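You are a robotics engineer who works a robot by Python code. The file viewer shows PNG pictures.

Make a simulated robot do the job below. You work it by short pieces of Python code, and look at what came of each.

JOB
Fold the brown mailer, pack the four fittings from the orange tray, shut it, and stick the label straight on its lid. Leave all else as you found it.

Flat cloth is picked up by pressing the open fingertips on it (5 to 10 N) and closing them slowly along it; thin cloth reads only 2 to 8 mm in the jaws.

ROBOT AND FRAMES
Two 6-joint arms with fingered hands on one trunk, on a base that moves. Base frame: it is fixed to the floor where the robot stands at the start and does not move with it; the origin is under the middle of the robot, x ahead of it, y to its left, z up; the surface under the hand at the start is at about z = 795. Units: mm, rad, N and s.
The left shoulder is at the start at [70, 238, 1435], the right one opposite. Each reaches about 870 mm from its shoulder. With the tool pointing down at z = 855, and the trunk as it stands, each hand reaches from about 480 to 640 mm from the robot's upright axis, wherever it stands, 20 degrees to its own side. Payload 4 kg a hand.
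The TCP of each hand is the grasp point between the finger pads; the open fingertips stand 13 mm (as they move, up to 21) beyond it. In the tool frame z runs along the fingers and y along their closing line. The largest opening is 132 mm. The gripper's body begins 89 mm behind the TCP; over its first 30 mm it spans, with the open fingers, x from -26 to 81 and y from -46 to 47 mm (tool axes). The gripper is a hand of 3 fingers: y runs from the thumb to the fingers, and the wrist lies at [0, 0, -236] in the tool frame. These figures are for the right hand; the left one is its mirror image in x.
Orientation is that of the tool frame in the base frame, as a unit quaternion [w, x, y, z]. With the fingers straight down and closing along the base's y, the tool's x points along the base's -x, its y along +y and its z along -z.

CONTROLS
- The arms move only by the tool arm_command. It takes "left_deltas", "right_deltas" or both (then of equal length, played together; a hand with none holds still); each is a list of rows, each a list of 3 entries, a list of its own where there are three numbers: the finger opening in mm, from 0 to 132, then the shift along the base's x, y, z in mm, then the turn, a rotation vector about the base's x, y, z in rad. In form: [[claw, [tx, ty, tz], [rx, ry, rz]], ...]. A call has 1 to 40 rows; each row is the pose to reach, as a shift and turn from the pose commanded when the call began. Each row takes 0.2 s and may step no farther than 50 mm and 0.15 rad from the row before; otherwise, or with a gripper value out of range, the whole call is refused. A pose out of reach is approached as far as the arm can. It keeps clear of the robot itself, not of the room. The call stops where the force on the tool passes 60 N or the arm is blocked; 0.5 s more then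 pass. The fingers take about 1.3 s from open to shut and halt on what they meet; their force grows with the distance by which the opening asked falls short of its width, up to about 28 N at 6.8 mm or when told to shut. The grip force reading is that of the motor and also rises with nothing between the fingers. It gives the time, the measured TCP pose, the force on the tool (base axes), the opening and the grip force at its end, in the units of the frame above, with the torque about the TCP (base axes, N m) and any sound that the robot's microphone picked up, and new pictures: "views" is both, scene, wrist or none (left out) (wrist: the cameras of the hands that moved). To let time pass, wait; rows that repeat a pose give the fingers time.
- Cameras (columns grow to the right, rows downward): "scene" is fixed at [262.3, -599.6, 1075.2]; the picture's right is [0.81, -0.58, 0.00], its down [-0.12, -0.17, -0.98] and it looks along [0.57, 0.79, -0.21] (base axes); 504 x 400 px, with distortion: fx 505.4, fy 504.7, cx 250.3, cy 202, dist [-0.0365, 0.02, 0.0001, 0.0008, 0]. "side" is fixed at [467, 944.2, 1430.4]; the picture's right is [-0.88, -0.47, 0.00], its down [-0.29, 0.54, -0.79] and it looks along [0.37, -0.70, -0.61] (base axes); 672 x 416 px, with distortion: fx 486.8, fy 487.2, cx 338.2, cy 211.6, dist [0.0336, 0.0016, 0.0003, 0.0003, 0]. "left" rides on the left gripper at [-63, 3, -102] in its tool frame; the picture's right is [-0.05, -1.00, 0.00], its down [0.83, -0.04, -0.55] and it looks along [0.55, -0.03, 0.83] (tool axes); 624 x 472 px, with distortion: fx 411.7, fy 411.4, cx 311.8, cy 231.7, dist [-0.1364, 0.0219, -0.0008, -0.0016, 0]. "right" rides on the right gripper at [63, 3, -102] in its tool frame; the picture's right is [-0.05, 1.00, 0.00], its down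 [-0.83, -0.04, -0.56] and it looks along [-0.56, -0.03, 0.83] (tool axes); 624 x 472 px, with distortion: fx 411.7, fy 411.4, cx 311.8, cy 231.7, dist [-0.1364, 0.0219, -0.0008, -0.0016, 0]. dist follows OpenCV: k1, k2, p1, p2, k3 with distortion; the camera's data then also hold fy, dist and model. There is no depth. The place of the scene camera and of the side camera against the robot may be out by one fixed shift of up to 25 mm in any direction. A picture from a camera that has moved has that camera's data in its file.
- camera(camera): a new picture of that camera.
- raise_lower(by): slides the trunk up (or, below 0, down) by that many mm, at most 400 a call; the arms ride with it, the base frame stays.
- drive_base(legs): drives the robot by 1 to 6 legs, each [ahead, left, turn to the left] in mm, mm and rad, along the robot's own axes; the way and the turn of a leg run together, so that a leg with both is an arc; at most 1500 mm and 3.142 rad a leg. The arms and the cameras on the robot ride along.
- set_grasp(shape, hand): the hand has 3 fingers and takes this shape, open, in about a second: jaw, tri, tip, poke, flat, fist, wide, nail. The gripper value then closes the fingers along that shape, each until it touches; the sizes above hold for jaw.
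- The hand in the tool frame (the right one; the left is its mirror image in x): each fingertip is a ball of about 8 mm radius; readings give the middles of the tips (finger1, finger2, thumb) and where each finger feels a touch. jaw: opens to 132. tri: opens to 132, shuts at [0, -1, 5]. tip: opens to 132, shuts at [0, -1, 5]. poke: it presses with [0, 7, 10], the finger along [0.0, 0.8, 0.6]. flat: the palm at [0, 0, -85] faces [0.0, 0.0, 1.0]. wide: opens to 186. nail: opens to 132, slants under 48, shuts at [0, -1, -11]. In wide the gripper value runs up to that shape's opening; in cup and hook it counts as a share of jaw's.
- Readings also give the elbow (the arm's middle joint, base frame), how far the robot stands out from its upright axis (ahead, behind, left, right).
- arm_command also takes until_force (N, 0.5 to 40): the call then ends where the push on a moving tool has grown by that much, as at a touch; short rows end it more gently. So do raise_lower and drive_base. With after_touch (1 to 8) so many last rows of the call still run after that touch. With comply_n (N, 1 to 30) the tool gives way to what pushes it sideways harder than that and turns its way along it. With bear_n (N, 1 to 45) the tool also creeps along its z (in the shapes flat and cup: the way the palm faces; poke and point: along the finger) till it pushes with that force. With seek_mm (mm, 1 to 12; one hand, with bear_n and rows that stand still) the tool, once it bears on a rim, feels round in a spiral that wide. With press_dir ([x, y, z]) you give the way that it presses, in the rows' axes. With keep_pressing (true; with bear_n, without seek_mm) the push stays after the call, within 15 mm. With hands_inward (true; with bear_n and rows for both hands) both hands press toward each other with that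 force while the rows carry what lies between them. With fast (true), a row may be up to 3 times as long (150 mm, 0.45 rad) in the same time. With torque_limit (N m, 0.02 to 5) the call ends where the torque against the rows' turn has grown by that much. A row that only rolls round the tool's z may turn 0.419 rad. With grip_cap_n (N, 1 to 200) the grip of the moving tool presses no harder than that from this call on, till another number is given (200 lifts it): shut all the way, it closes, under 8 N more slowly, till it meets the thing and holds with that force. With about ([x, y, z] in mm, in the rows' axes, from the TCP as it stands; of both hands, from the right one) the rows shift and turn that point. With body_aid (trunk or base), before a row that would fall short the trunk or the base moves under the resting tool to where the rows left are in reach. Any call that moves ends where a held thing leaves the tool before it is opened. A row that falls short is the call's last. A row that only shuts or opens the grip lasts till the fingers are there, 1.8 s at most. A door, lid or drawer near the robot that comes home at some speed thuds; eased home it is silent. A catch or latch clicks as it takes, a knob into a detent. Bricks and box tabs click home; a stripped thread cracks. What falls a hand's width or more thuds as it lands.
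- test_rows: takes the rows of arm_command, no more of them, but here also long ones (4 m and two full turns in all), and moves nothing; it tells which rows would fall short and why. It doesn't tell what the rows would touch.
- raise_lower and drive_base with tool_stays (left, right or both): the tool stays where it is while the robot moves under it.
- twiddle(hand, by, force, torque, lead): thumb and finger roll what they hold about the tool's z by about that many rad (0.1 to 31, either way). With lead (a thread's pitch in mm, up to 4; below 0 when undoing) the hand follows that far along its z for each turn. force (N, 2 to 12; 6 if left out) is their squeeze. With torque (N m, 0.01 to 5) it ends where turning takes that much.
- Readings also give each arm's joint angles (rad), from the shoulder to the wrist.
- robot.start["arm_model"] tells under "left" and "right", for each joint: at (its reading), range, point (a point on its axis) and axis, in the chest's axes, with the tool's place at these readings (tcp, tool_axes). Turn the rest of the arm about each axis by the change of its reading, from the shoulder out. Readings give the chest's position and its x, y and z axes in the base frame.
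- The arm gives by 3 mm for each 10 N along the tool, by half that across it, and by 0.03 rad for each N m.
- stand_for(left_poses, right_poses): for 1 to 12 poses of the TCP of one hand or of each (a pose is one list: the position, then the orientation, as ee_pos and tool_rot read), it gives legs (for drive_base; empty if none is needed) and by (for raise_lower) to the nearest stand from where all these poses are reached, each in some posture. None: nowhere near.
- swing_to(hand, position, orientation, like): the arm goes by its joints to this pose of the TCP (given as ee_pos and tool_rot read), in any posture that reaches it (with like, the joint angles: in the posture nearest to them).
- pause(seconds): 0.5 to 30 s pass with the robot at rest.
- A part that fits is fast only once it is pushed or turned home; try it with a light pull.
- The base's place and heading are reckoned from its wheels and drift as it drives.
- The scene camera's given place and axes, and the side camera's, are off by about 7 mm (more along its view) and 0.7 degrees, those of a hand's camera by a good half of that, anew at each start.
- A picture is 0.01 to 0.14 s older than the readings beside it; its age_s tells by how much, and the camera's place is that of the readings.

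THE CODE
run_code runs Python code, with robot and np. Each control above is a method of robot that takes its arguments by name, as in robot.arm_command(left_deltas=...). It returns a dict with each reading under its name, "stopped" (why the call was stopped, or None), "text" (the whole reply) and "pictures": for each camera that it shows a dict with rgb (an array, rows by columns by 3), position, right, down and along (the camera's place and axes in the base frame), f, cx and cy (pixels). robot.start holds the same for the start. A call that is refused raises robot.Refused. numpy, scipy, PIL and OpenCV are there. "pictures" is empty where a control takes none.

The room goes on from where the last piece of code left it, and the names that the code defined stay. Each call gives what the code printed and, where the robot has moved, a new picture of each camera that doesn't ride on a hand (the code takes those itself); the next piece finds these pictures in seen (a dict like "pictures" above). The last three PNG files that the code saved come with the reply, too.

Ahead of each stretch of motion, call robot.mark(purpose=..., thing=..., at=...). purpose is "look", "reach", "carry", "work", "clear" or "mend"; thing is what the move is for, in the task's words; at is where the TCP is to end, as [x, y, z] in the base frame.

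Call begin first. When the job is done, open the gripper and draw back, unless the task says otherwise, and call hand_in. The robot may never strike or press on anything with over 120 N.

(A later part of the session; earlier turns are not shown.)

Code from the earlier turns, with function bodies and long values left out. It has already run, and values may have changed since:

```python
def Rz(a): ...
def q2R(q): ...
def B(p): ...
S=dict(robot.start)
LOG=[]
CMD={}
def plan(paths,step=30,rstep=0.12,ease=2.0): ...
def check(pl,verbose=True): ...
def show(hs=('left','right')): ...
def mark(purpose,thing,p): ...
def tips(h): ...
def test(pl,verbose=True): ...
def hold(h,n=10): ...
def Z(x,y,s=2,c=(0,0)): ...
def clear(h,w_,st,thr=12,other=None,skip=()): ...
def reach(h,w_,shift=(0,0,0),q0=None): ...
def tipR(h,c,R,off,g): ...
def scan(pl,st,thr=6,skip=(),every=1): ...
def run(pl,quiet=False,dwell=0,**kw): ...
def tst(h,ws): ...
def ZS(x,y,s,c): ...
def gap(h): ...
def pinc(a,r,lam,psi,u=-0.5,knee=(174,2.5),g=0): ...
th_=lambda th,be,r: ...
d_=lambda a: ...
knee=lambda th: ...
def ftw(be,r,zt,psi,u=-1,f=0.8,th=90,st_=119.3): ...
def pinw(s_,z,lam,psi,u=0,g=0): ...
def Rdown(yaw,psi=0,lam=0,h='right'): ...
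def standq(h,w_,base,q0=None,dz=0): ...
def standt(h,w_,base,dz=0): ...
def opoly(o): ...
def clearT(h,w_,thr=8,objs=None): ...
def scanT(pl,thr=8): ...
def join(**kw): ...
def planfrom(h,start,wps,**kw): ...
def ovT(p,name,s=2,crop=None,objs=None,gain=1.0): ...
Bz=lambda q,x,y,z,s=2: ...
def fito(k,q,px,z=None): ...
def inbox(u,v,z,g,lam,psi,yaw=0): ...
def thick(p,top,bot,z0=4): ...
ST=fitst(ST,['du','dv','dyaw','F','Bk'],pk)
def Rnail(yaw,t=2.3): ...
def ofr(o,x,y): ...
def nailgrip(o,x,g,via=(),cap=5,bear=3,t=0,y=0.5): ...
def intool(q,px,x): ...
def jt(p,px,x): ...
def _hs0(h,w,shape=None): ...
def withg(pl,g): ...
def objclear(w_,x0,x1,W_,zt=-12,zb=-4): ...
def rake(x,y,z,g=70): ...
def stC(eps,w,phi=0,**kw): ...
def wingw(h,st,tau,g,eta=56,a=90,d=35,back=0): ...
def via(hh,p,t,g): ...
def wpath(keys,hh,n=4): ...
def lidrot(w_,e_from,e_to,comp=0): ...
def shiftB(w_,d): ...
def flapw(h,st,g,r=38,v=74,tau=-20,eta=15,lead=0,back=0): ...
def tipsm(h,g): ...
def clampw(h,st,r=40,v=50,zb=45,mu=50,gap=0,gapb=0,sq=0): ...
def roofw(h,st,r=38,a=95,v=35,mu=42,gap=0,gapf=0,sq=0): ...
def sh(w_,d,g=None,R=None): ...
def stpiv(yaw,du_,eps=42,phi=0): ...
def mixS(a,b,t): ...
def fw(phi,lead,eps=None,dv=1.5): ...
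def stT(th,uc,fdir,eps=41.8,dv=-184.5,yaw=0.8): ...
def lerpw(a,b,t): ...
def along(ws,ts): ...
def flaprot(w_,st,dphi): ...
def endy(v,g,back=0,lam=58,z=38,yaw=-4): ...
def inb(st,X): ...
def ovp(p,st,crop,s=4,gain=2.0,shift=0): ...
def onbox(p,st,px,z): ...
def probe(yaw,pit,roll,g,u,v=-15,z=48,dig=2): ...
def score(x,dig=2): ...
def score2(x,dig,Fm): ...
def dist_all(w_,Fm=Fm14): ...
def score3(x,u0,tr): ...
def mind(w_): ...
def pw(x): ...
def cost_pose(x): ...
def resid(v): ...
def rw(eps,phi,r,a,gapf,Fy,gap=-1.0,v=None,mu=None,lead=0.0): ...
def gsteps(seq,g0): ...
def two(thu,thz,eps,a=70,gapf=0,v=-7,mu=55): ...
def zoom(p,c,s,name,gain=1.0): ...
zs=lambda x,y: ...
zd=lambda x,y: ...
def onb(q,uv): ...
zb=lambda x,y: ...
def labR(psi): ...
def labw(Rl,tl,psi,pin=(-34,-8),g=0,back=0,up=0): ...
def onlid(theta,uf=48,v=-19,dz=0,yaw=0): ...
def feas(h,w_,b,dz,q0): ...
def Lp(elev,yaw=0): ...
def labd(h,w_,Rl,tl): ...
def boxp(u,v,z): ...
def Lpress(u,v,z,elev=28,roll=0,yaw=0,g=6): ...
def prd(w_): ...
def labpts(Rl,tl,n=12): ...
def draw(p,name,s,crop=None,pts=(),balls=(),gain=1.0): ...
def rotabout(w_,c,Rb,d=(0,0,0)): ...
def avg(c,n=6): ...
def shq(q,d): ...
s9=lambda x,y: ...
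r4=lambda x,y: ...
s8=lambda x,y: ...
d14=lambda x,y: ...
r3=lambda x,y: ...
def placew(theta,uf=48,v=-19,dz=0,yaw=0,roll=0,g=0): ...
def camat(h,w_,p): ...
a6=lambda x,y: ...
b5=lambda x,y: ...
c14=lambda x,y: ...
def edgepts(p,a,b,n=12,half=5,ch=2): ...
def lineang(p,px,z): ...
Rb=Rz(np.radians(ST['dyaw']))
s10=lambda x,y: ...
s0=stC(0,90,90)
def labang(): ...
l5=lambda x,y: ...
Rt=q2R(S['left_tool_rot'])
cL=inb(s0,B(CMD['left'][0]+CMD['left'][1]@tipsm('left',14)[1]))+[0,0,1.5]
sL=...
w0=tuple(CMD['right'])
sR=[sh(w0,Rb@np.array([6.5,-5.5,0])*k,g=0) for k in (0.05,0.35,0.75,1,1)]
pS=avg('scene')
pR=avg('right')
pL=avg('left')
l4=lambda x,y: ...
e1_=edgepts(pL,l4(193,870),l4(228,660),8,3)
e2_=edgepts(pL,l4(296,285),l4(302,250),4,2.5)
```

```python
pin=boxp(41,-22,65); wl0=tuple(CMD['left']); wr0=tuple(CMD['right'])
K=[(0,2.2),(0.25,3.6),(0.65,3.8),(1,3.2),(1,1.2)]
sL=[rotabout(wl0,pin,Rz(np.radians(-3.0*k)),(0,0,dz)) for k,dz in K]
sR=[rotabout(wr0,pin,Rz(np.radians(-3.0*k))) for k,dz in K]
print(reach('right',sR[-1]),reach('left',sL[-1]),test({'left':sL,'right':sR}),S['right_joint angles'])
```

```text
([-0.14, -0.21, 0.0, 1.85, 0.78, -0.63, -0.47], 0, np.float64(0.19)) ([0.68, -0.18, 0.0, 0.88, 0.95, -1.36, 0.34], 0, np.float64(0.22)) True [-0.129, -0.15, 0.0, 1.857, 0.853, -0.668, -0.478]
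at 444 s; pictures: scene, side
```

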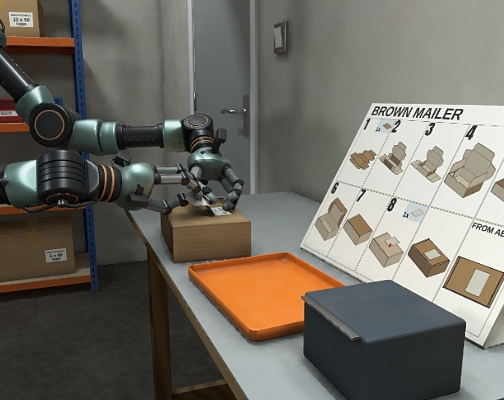

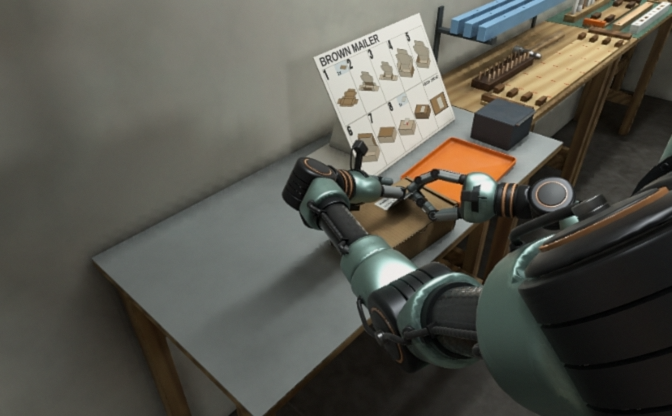

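```python
mark('work','label',B(sL[-1][0]))
r=run({'left':sL[:4],'right':sR[:4]},dwell=0)
pL=avg('left')
draw(pL,'b.png',4,(180,130,480,400),[boxp(47,14,64.7),boxp(47,-52,64.7)],[],1.1)
print(S['left_touch'],[inb(s0,t) for t in tips('left')])
```

```text
stopped: None {'left_touch': [None, [15.9, 14.3, 13.7], None], 'right_touch': [[9.3, 1.3, 2.2], None, [1.9, 0.3, 6.9]]}
t 445.0
left B [  98.9 -202.4   88.9] cmd [  98.7 -203.1   89.8] z [-0.08 -0.89 -0.45] F [ 0.7 -0.8  1.8] w 15.4 gf 0.0
right B [  46.1 -204.1  105.6] cmd [  47.8 -201.8  104.1] z [ 0.94  0.28 -0.21] F [0.3 0.2 0.1] w 0.2 gf 1.2
[None, [15.9, 14.3, 13.7], None] [array([ 46.2, -33.3,  92.7]), array([ 41. , -22.2,  71.2]), array([ 13.5, -29.1,  89.4])]
at 445 s; pictures: scene, side, b.png
```

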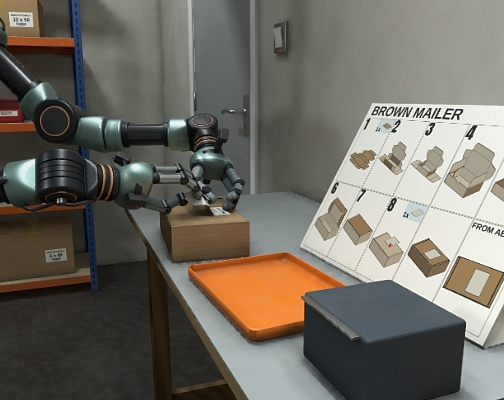

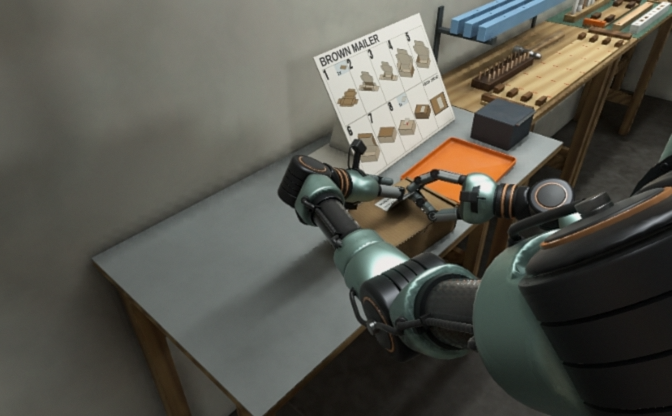

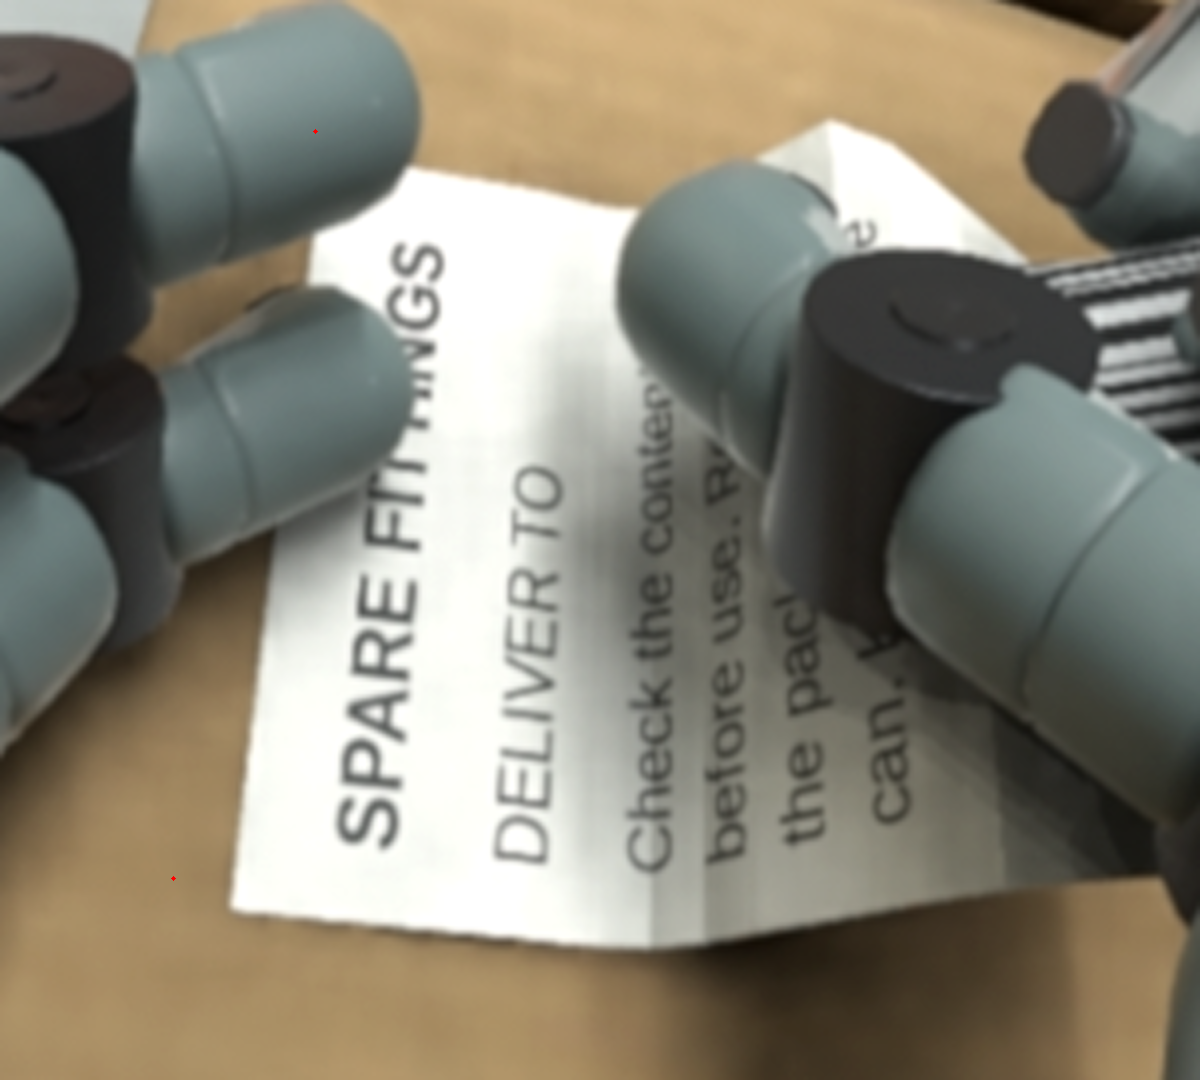

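```python
e1_=edgepts(pL,l4(234,885),l4(258,680),8,3); e2_=edgepts(pL,l4(307,275),l4(312,245),4,2.5)
print('far edge',lineang(pL,np.vstack([e1_,e2_]),65.3),lineang(pL,e1_,65.3))
print('left edge',lineang(pL,edgepts(pL,l4(255,912),l4(600,944),8,3),65.3))
draw(pL,'b.png',2,None,[boxp(66.5,v,64.5) for v in range(-100,-30,10)],[],1.0)
pS=avg('scene'); draw(pS,'a.png',10,(155,150,275,240),[],[],1.2)
```

```text
far edge (array([43.9, -8.4]), np.float64(2.75), np.float64(0.02)) (array([43.2,  6.5]), np.float64(2.64), np.float64(0.02))
left edge (array([28.7, 15. ]), np.float64(2.62), np.float64(0.03))
at 445 s; pictures: b.png, a.png
```

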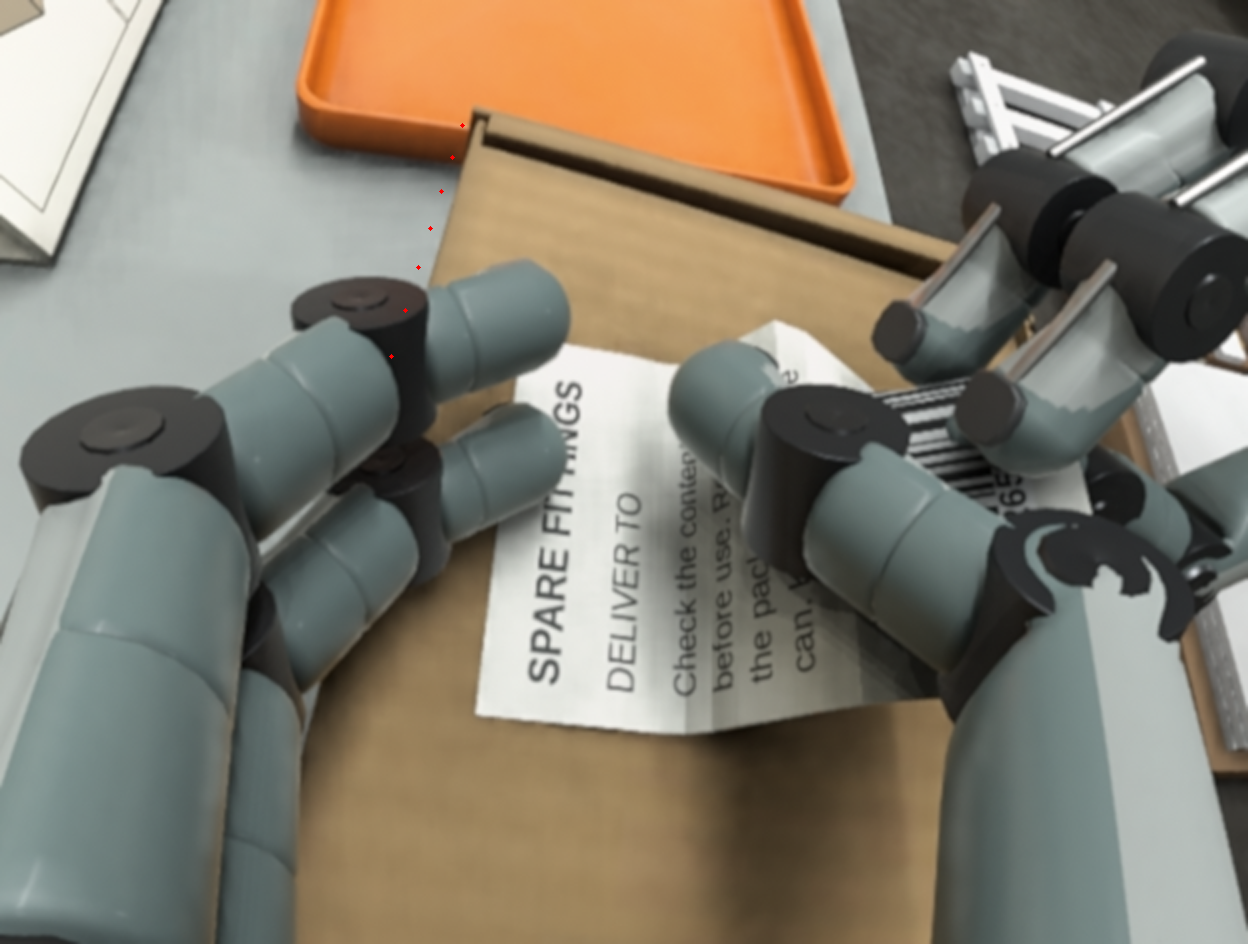

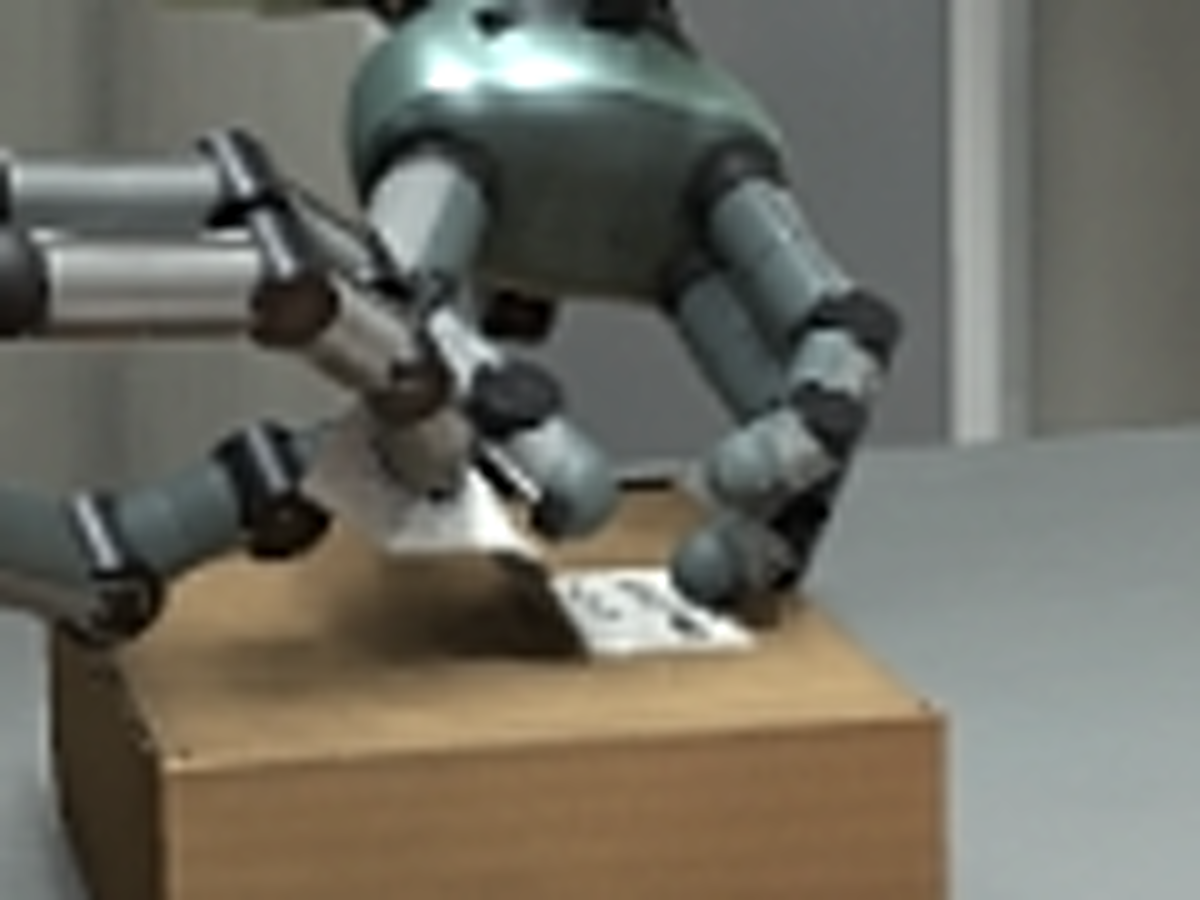

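```python
pLo=LOG[-1]
eH=np.vstack([edgepts(pL,Z(466,140),Z(432,272),12,3),edgepts(pL,Z(318,688),Z(303,742),5,2.5,ch=2)])
print('hinge',lineang(pL,eH[:12],64.5),lineang(pL,eH,64.5))
eRt=edgepts(pL,Z(510,153),Z(900,272),16,2.5,ch=0); print('lid right edge',lineang(pL,eRt,63.5))
eRo=edgepts(pL,Z(510,116),Z(740,180),12,2.5,ch=0); print('wall outer',lineang(pL,eRo,66.5))
draw(pL,'b.png',6,(130,40,330,200),[],[],1.0)
```

```text
hinge (array([ 64., -77.]), np.float64(-0.28), np.float64(0.1)) (array([ 64.1, -48.7]), np.float64(-0.23), np.float64(0.09))
lid right edge (array([ 12.2, -94.6]), np.float64(-2.51), np.float64(0.06))
wall outer (array([  32.1, -104.6]), np.float64(0.39), np.float64(0.28))
at 445 s; pictures: b.png
```

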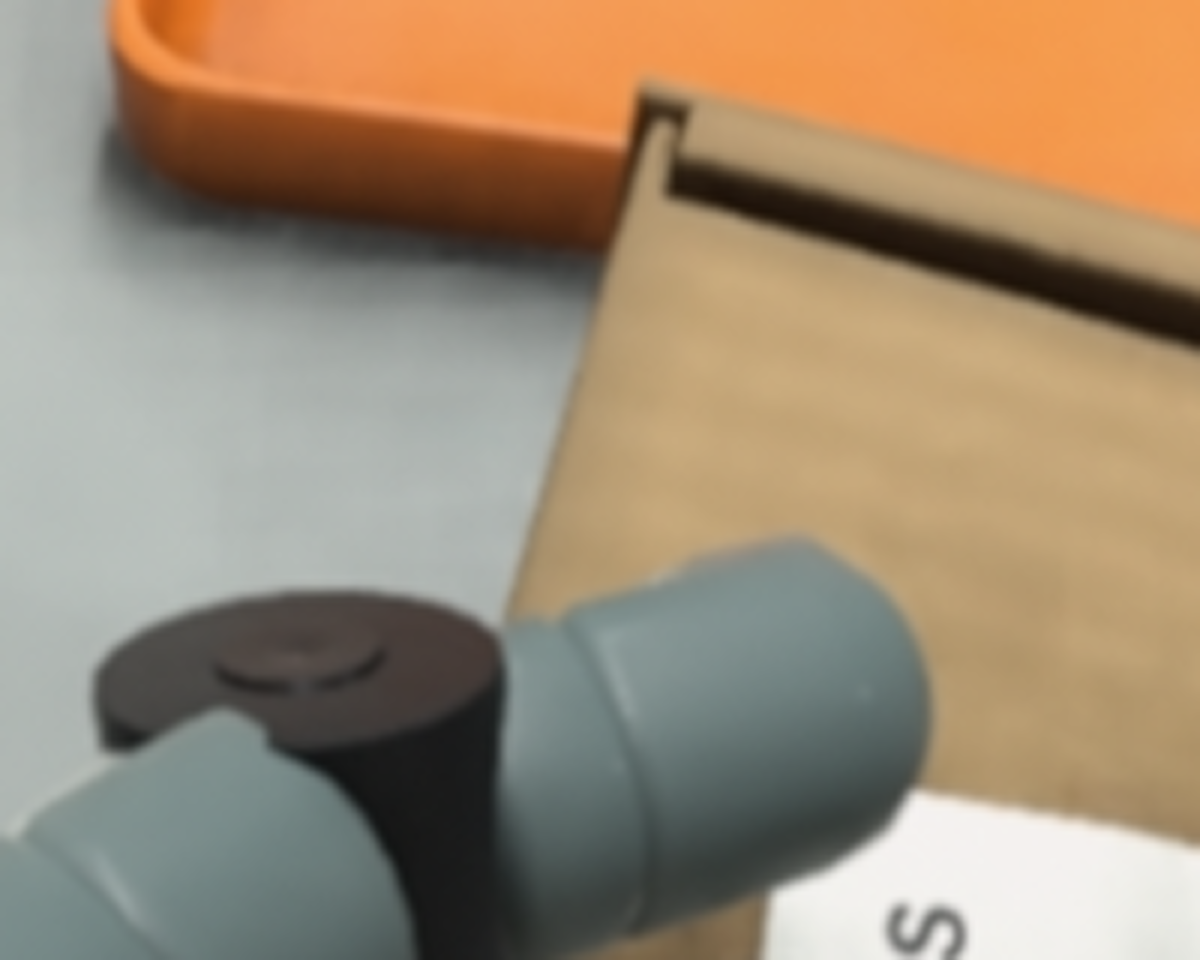

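```python
ST.update(du=ST['du']-2.3,dyaw=ST['dyaw']-0.25); s0=stC(0,90,90); Rb=Rz(np.radians(ST['dyaw']))
wl0=tuple(CMD['left']); wr0=tuple(CMD['right'])
sL=[sh(wl0,Rb@np.array([d*0.25,0,d])) for d in (2.5,4.5,5,5)]
sR=[sh(wr0,Rb@np.array([0,k*3.0,0]),g=0) for k in (0,0.3,0.8,1)]
print(reach('right',sR[-1]))
mark('mend','label',B(sR[-1][0]))
r=run({'left':sL,'right':sR})
pL=avg('left'); pS=avg('scene')
draw(pL,'b.png',2,None,[boxp(66.5,v,64.5) for v in range(-100,-30,10)],[],1.0); draw(pS,'a.png',10,(155,150,275,240),[],[],1.2)
print([inb(s0,t) for t in tips('left')])
```

```text
([-0.13, -0.19, 0.0, 1.86, 0.81, -0.66, -0.47], 0, np.float64(0.22))
stopped: None {'right_touch': [[8.4, 0.6, 2.0], None, [1.2, -0.4, 7.3]]}
t 445.9
left B [  99.1 -202.4   93.7] cmd [ 100.1 -202.4   93.6] z [-0.09 -0.89 -0.45] F [-0.1  0.3 -0.7] w 15.0 gf 0.1
right B [  46.1 -204.1  105.7] cmd [  46.3 -201.1  105.6] z [ 0.94  0.28 -0.21] F [ 0.5 -0.4 -0.2] w 0.2 gf 0.7
[array([ 48.8, -33. ,  97.5]), array([ 43.6, -21.9,  76. ]), array([ 16. , -28.7,  94.2])]
at 446 s; pictures: scene, side, b.png, a.png
```

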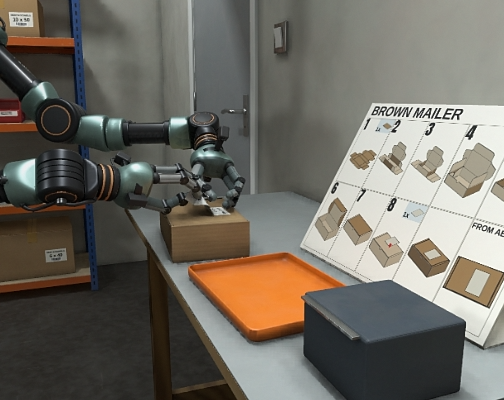

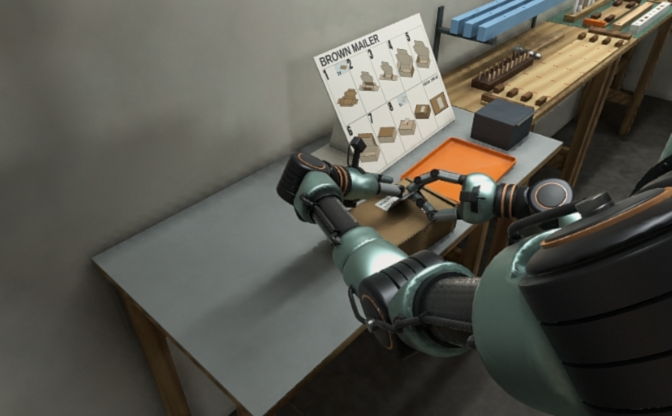

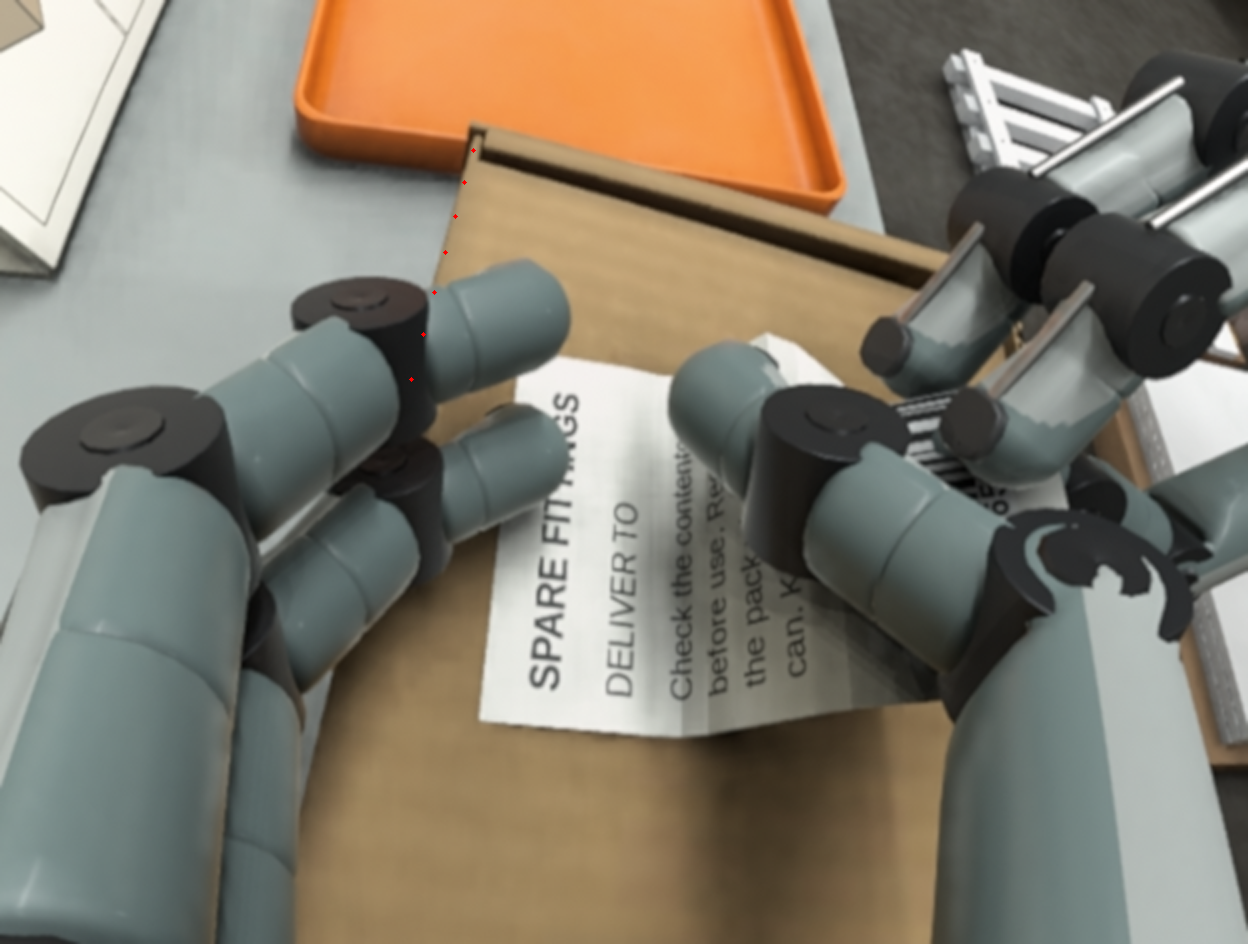

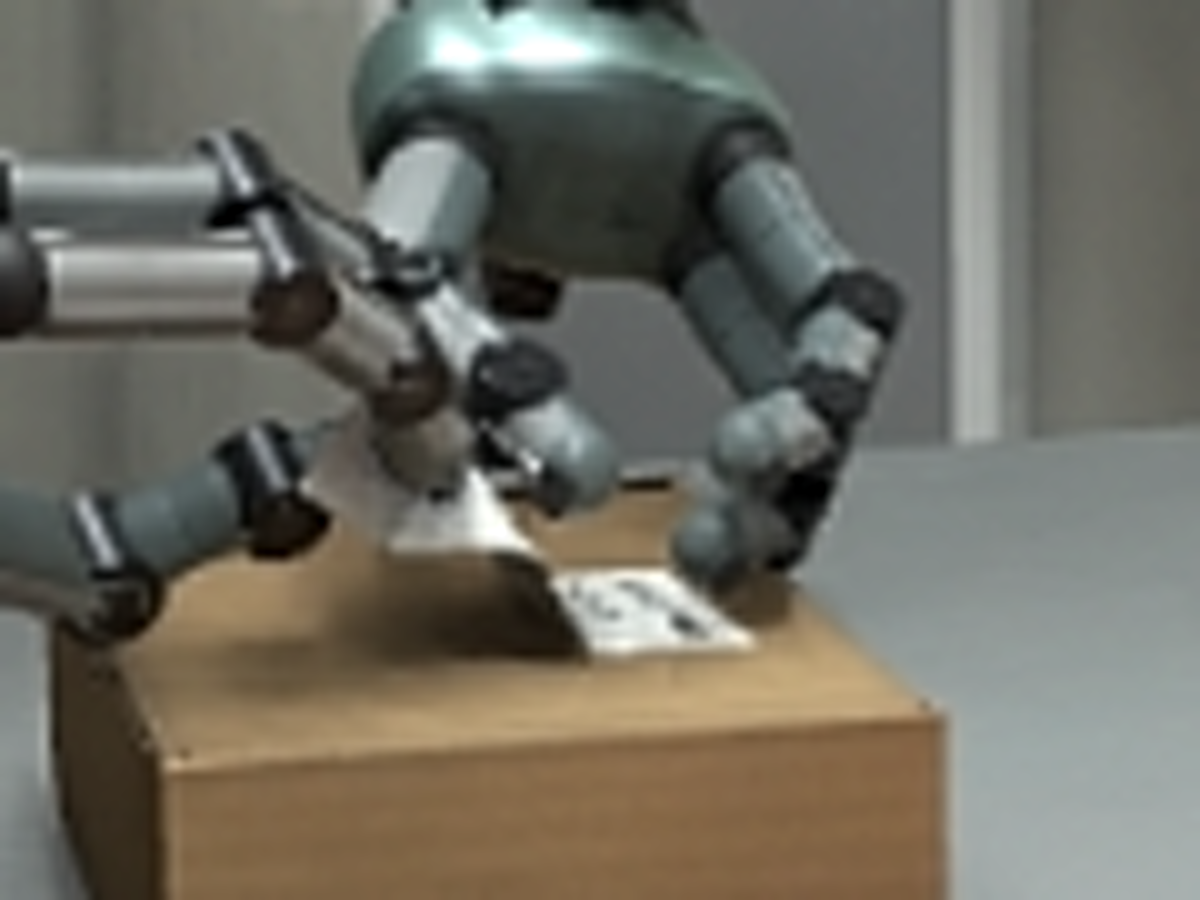

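```python
wHold=Lpress(22,68,74,elev=30,roll=-8,g=14)
wl0=tuple(CMD['left'])
plL=plan({'left':[sh(wl0,Rb@np.array([4,25,5])),Lpress(30,62,84,elev=29,roll=-10,g=14),wHold]},step=20,ease=1.5)
plL['left']=[(p,R,14) for p,R,g in plL['left']]
scan(plL,stC(-1.5,90,90),12); check(plL)
def Rrub(u,v,z,e=52,yaw=0,g=0):
    ce,se=np.cos(np.radians(e)),np.sin(np.radians(e)); zz=np.array([0,ce,-se]); yy=np.array([0,se,ce]); R=Rz(np.radians(ST['dyaw']+yaw))@np.array([np.cross(yy,zz),yy,zz]).T
    return tipR('right',boxp(u,v,z),R,(0,0,3.5),g)
for u,v in [(30,9),(30,-47),(-2,-48),(-2,8),(-29,6),(-29,-50)]:
    w_=Rrub(u,v,73); print(u,v,reach('right',w_),tst('right',[w_])[:80],clear('right',w_,stC(-1.5,90,90),12,wHold))
```

```text
left clear: {'Bk': (12, 'f2_1', 0), 'lid': (2, 'f2_0tip', 6), 'other': (15, 'th_1', 'f1_0tip', 0), 'wL': (11, 'f2_1', 6), 'tL': (12, 'f2_1', 6)}
left rows 7 min margin 0.23 at 0, err 0.0, max dq 0.10 q [ 0.47 -0.05  0.    1.27  0.98 -1.5   0.37]
30 9 ([0.85, -0.1, 0.0, 0.8, 0.6, -1.69, -1.6], 0, np.float64(0.3)) ok {'lid': (-6, 'th_0tip'), 'other': (23, 'f1_1', 'f1_0tip')}
30 -47 ([0.89, 0.0, 0.0, 0.73, 0.66, -1.71, -1.67], 0, np.float64(0.3)) ok {'lid': (-6, 'th_0tip'), 'wR': (11, 'th_1'), 'oR': (11, 'th_2'), 'tR': (9, 'th_1'), 'iR': (10, 'th_1')}
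-2 -48 ([0.74, 0.01, 0.0, 1.01, 0.68, -1.81, -1.6], 0, np.float64(0.2)) ok {'lid': (-5, 'th_0tip'), 'wR': (12, 'th_1'), 'oR': (11, 'th_2'), 'tR': (9, 'th_1'), 'iR': (10, 'th_1')}
-2 8 ([0.7, -0.1, 0.0, 1.06, 0.6, -1.79, -1.54], 0, np.float64(0.21)) ok {'lid': (-5, 'th_0tip'), 'other': (26, 'f2_1', 'f1_0tip')}
-29 6 ([0.6, -0.09, 0.0, 1.23, 0.61, -1.86, -1.51], 0, np.float64(0.15)) ok {'lid': (-4, 'th_0tip')}
-29 -50 ([0.63, 0.03, 0.0, 1.18, 0.71, -1.87, -1.55], 0, np.float64(0.14)) ok {'lid': (-4, 'th_0tip'), 'oR': (11, 'th_2'), 'tR': (9, 'th_1'), 'iR': (10, 'th_1')}
at 446 s; pictures: scene, side
```

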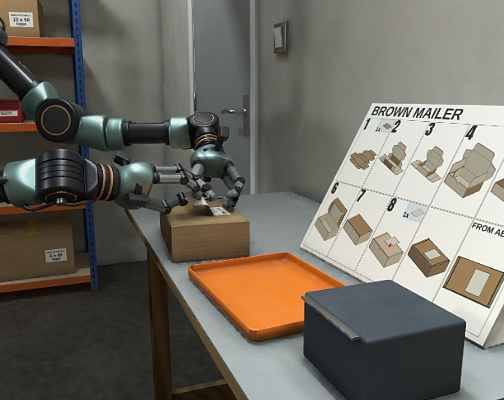

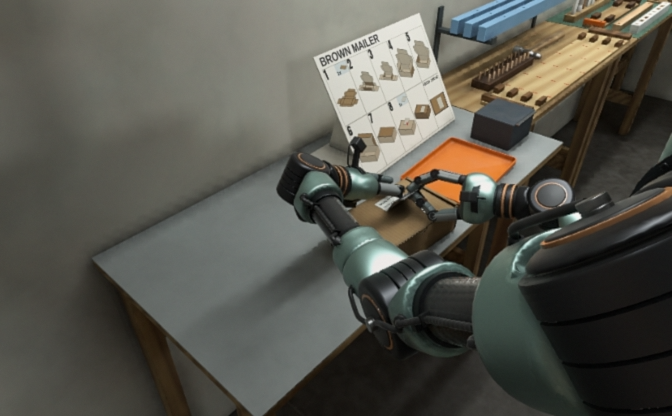

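```python
mark('reach','brown mailer',B(wHold[0]))
r=run(plL)
hold('left',9)
print(S['left_touch'],[inb(s0,t) for t in tips('left')])
pL=avg('left'); pS=avg('scene')
draw(pL,'b.png',2,None,[boxp(66.5,v,64.5) for v in range(-100,30,10)],[],1.0); draw(pS,'a.png',10,(155,150,275,240),[],[],1.2)
```

```text
stopped: None {'right_touch': [[9.2, 1.2, 2.3], [-6.1, 2.0, 6.7], [1.9, -0.2, 7.1]]}
t 447.7
left B [  80.9 -111.7   89.4] cmd [  80.  -112.6   88.5] z [-0.04 -0.87 -0.5 ] F [-0.1  0.3 -0.6] w 15.0 gf 0.1
{'left_mean force': [0.9, -0.42, 4.58], 'left_still pressing with': 9, 'left_touch': [None, [16.4, 11.5, 12.7], None], 'right_mean force': [-0.03, -0.53, -0.58], 'right_touch': [[8.6, 1.3, 2.1], [-6.2, 2.0, 6.3], [3.0, 0.2, 7.4]]} None
left B [  81.3 -112.5   86.1] cmd [  81.3 -113.    84.7] z [-0.03 -0.87 -0.5 ] F [ 0.4 -0.1  7.7] w 15.4 gf 0.0
[None, [16.4, 11.5, 12.7], None] [array([26.4, 55.7, 91.1]), array([22.6, 69.1, 71. ]), array([-5.9, 60.1, 84.7])]
at 449 s; pictures: scene, side, b.png, a.png
```

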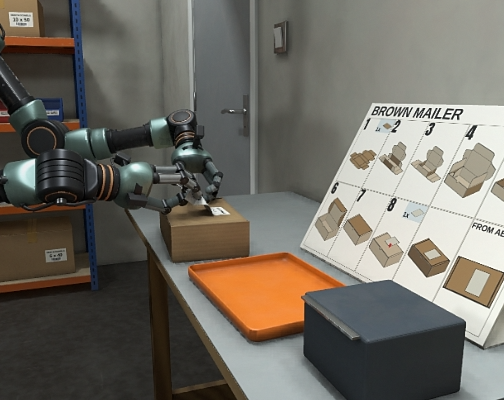

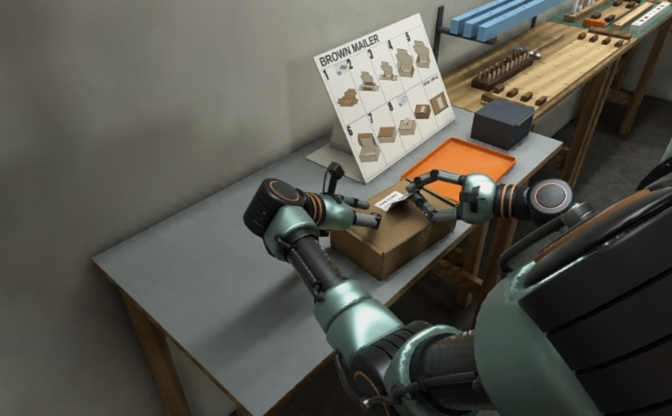

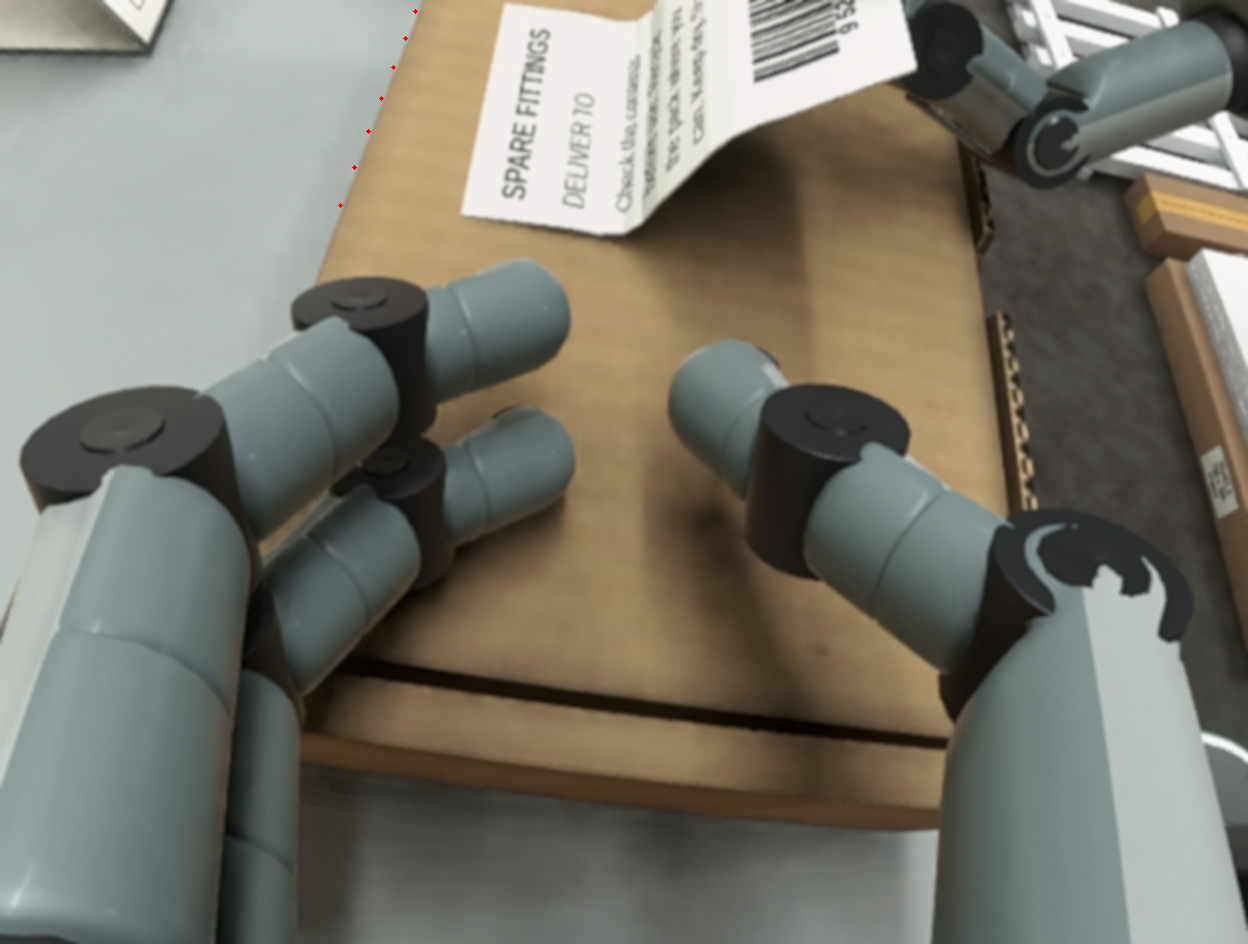

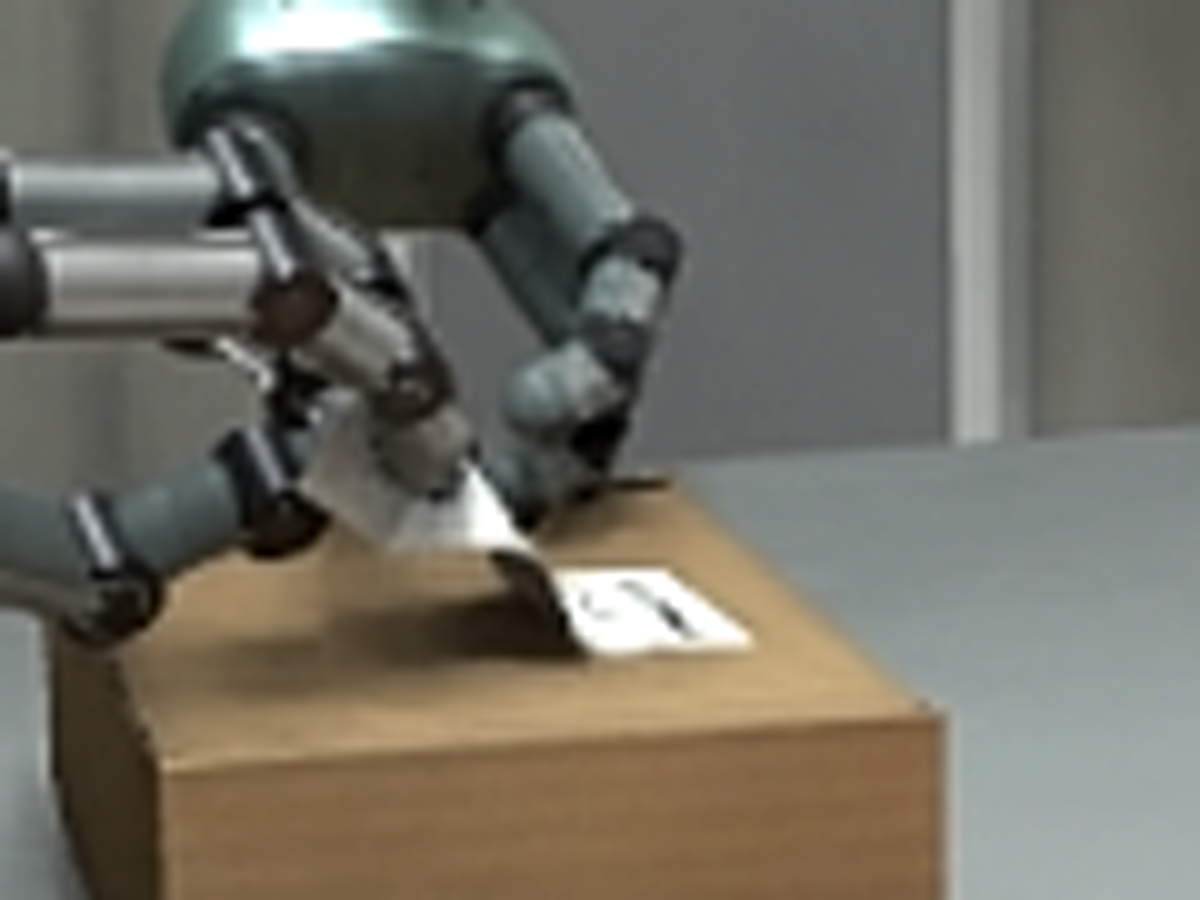

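```python
print('far edge',lineang(pL,edgepts(pL,Z(502,14),Z(464,205),16,3),65.2))
print('left edge',lineang(pL,edgepts(pL,Z(472,215),Z(605,233),10,3),65.0))
print('hinge',lineang(pL,edgepts(pL,Z(419,10),Z(319,272),16,3),64.5))
print('front wall',lineang(pL,np.vstack([edgepts(pL,Z(1008,325),Z(1037,500),10,3,ch=0),edgepts(pL,Z(987,185),Z(993,225),4,3,ch=0)]),63.8))
print('left wall inner',lineang(pL,edgepts(pL,Z(360,674),Z(930,745),16,2,ch=0),66.2))
```

```text
far edge (array([ 45.9, -11.9]), np.float64(3.06), np.float64(0.02))
left edge (array([29.6, 17.3]), np.float64(2.49), np.float64(0.09))
hinge (array([65.9,  0.7]), np.float64(-0.06), np.float64(0.04))
front wall (array([-66.5,  23.5]), np.float64(0.12), np.float64(0.71))
left wall inner (array([  1.1, 103.6]), np.float64(-0.08), np.float64(0.16))
at 449 s; pictures: none, as the robot has not moved
```

```python
wr0=tuple(CMD['right'])
seq=[sh(wr0,Rb@np.array(d,float),g=g) for d,g in [((-1,-1,2),10),((-4,-2,5),20),((-12,-4,7),22),((-24,-8,8),22),((-37,-13,10),22),((-46,-18,14),22)]]
print([clear('right',w_,stC(-1.5,90,90),12) for w_ in seq],reach('right',seq[-1]))
mark('clear','label',B(seq[-1][0]))
r=run({'right':seq},grip_cap_n=10)
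print(r.get('right_touch'),r.get('heard')); show(['left'])
pL=avg('left'); pS=avg('scene'); pR=avg('right')
draw(pL,'b.png',2,None,[],[],1.0); draw(pS,'a.png',10,(155,150,275,240),[],[],1.2); draw(pR,'c.png',2,None,[],[],1.2)
```

```text
[{'F': (9, 'th_2')}, {'F': (11, 'th_2')}, {}, {}, {}, {}] ([-0.26, -0.09, 0.0, 2.02, 0.85, -0.68, -0.4], 0, np.float64(0.31))
stopped: None {'left_still pressing with': 9, 'left_touch': [None, [16.1, 13.6, 12.8], None], 'right_touch': [None, None, [2.3, -13.2, 7.7]]}
t 451.1
right B [  -1.1 -220.   117.8] cmd [  -0.6 -220.3  119.1] z [ 0.94  0.28 -0.21] F [-0.1  0.2  0. ] w 20.5 gf 0.1
[None, None, [2.3, -13.2, 7.7]] None
left B [  81.2 -112.3   86.4] cmd [  81.3 -112.9   84.6] z [-0.03 -0.87 -0.5 ] F [-0.8 -0.1  9.8] w 14.7 gf 0.1
at 451 s; pictures: scene, side, b.png, a.png, c.png
```

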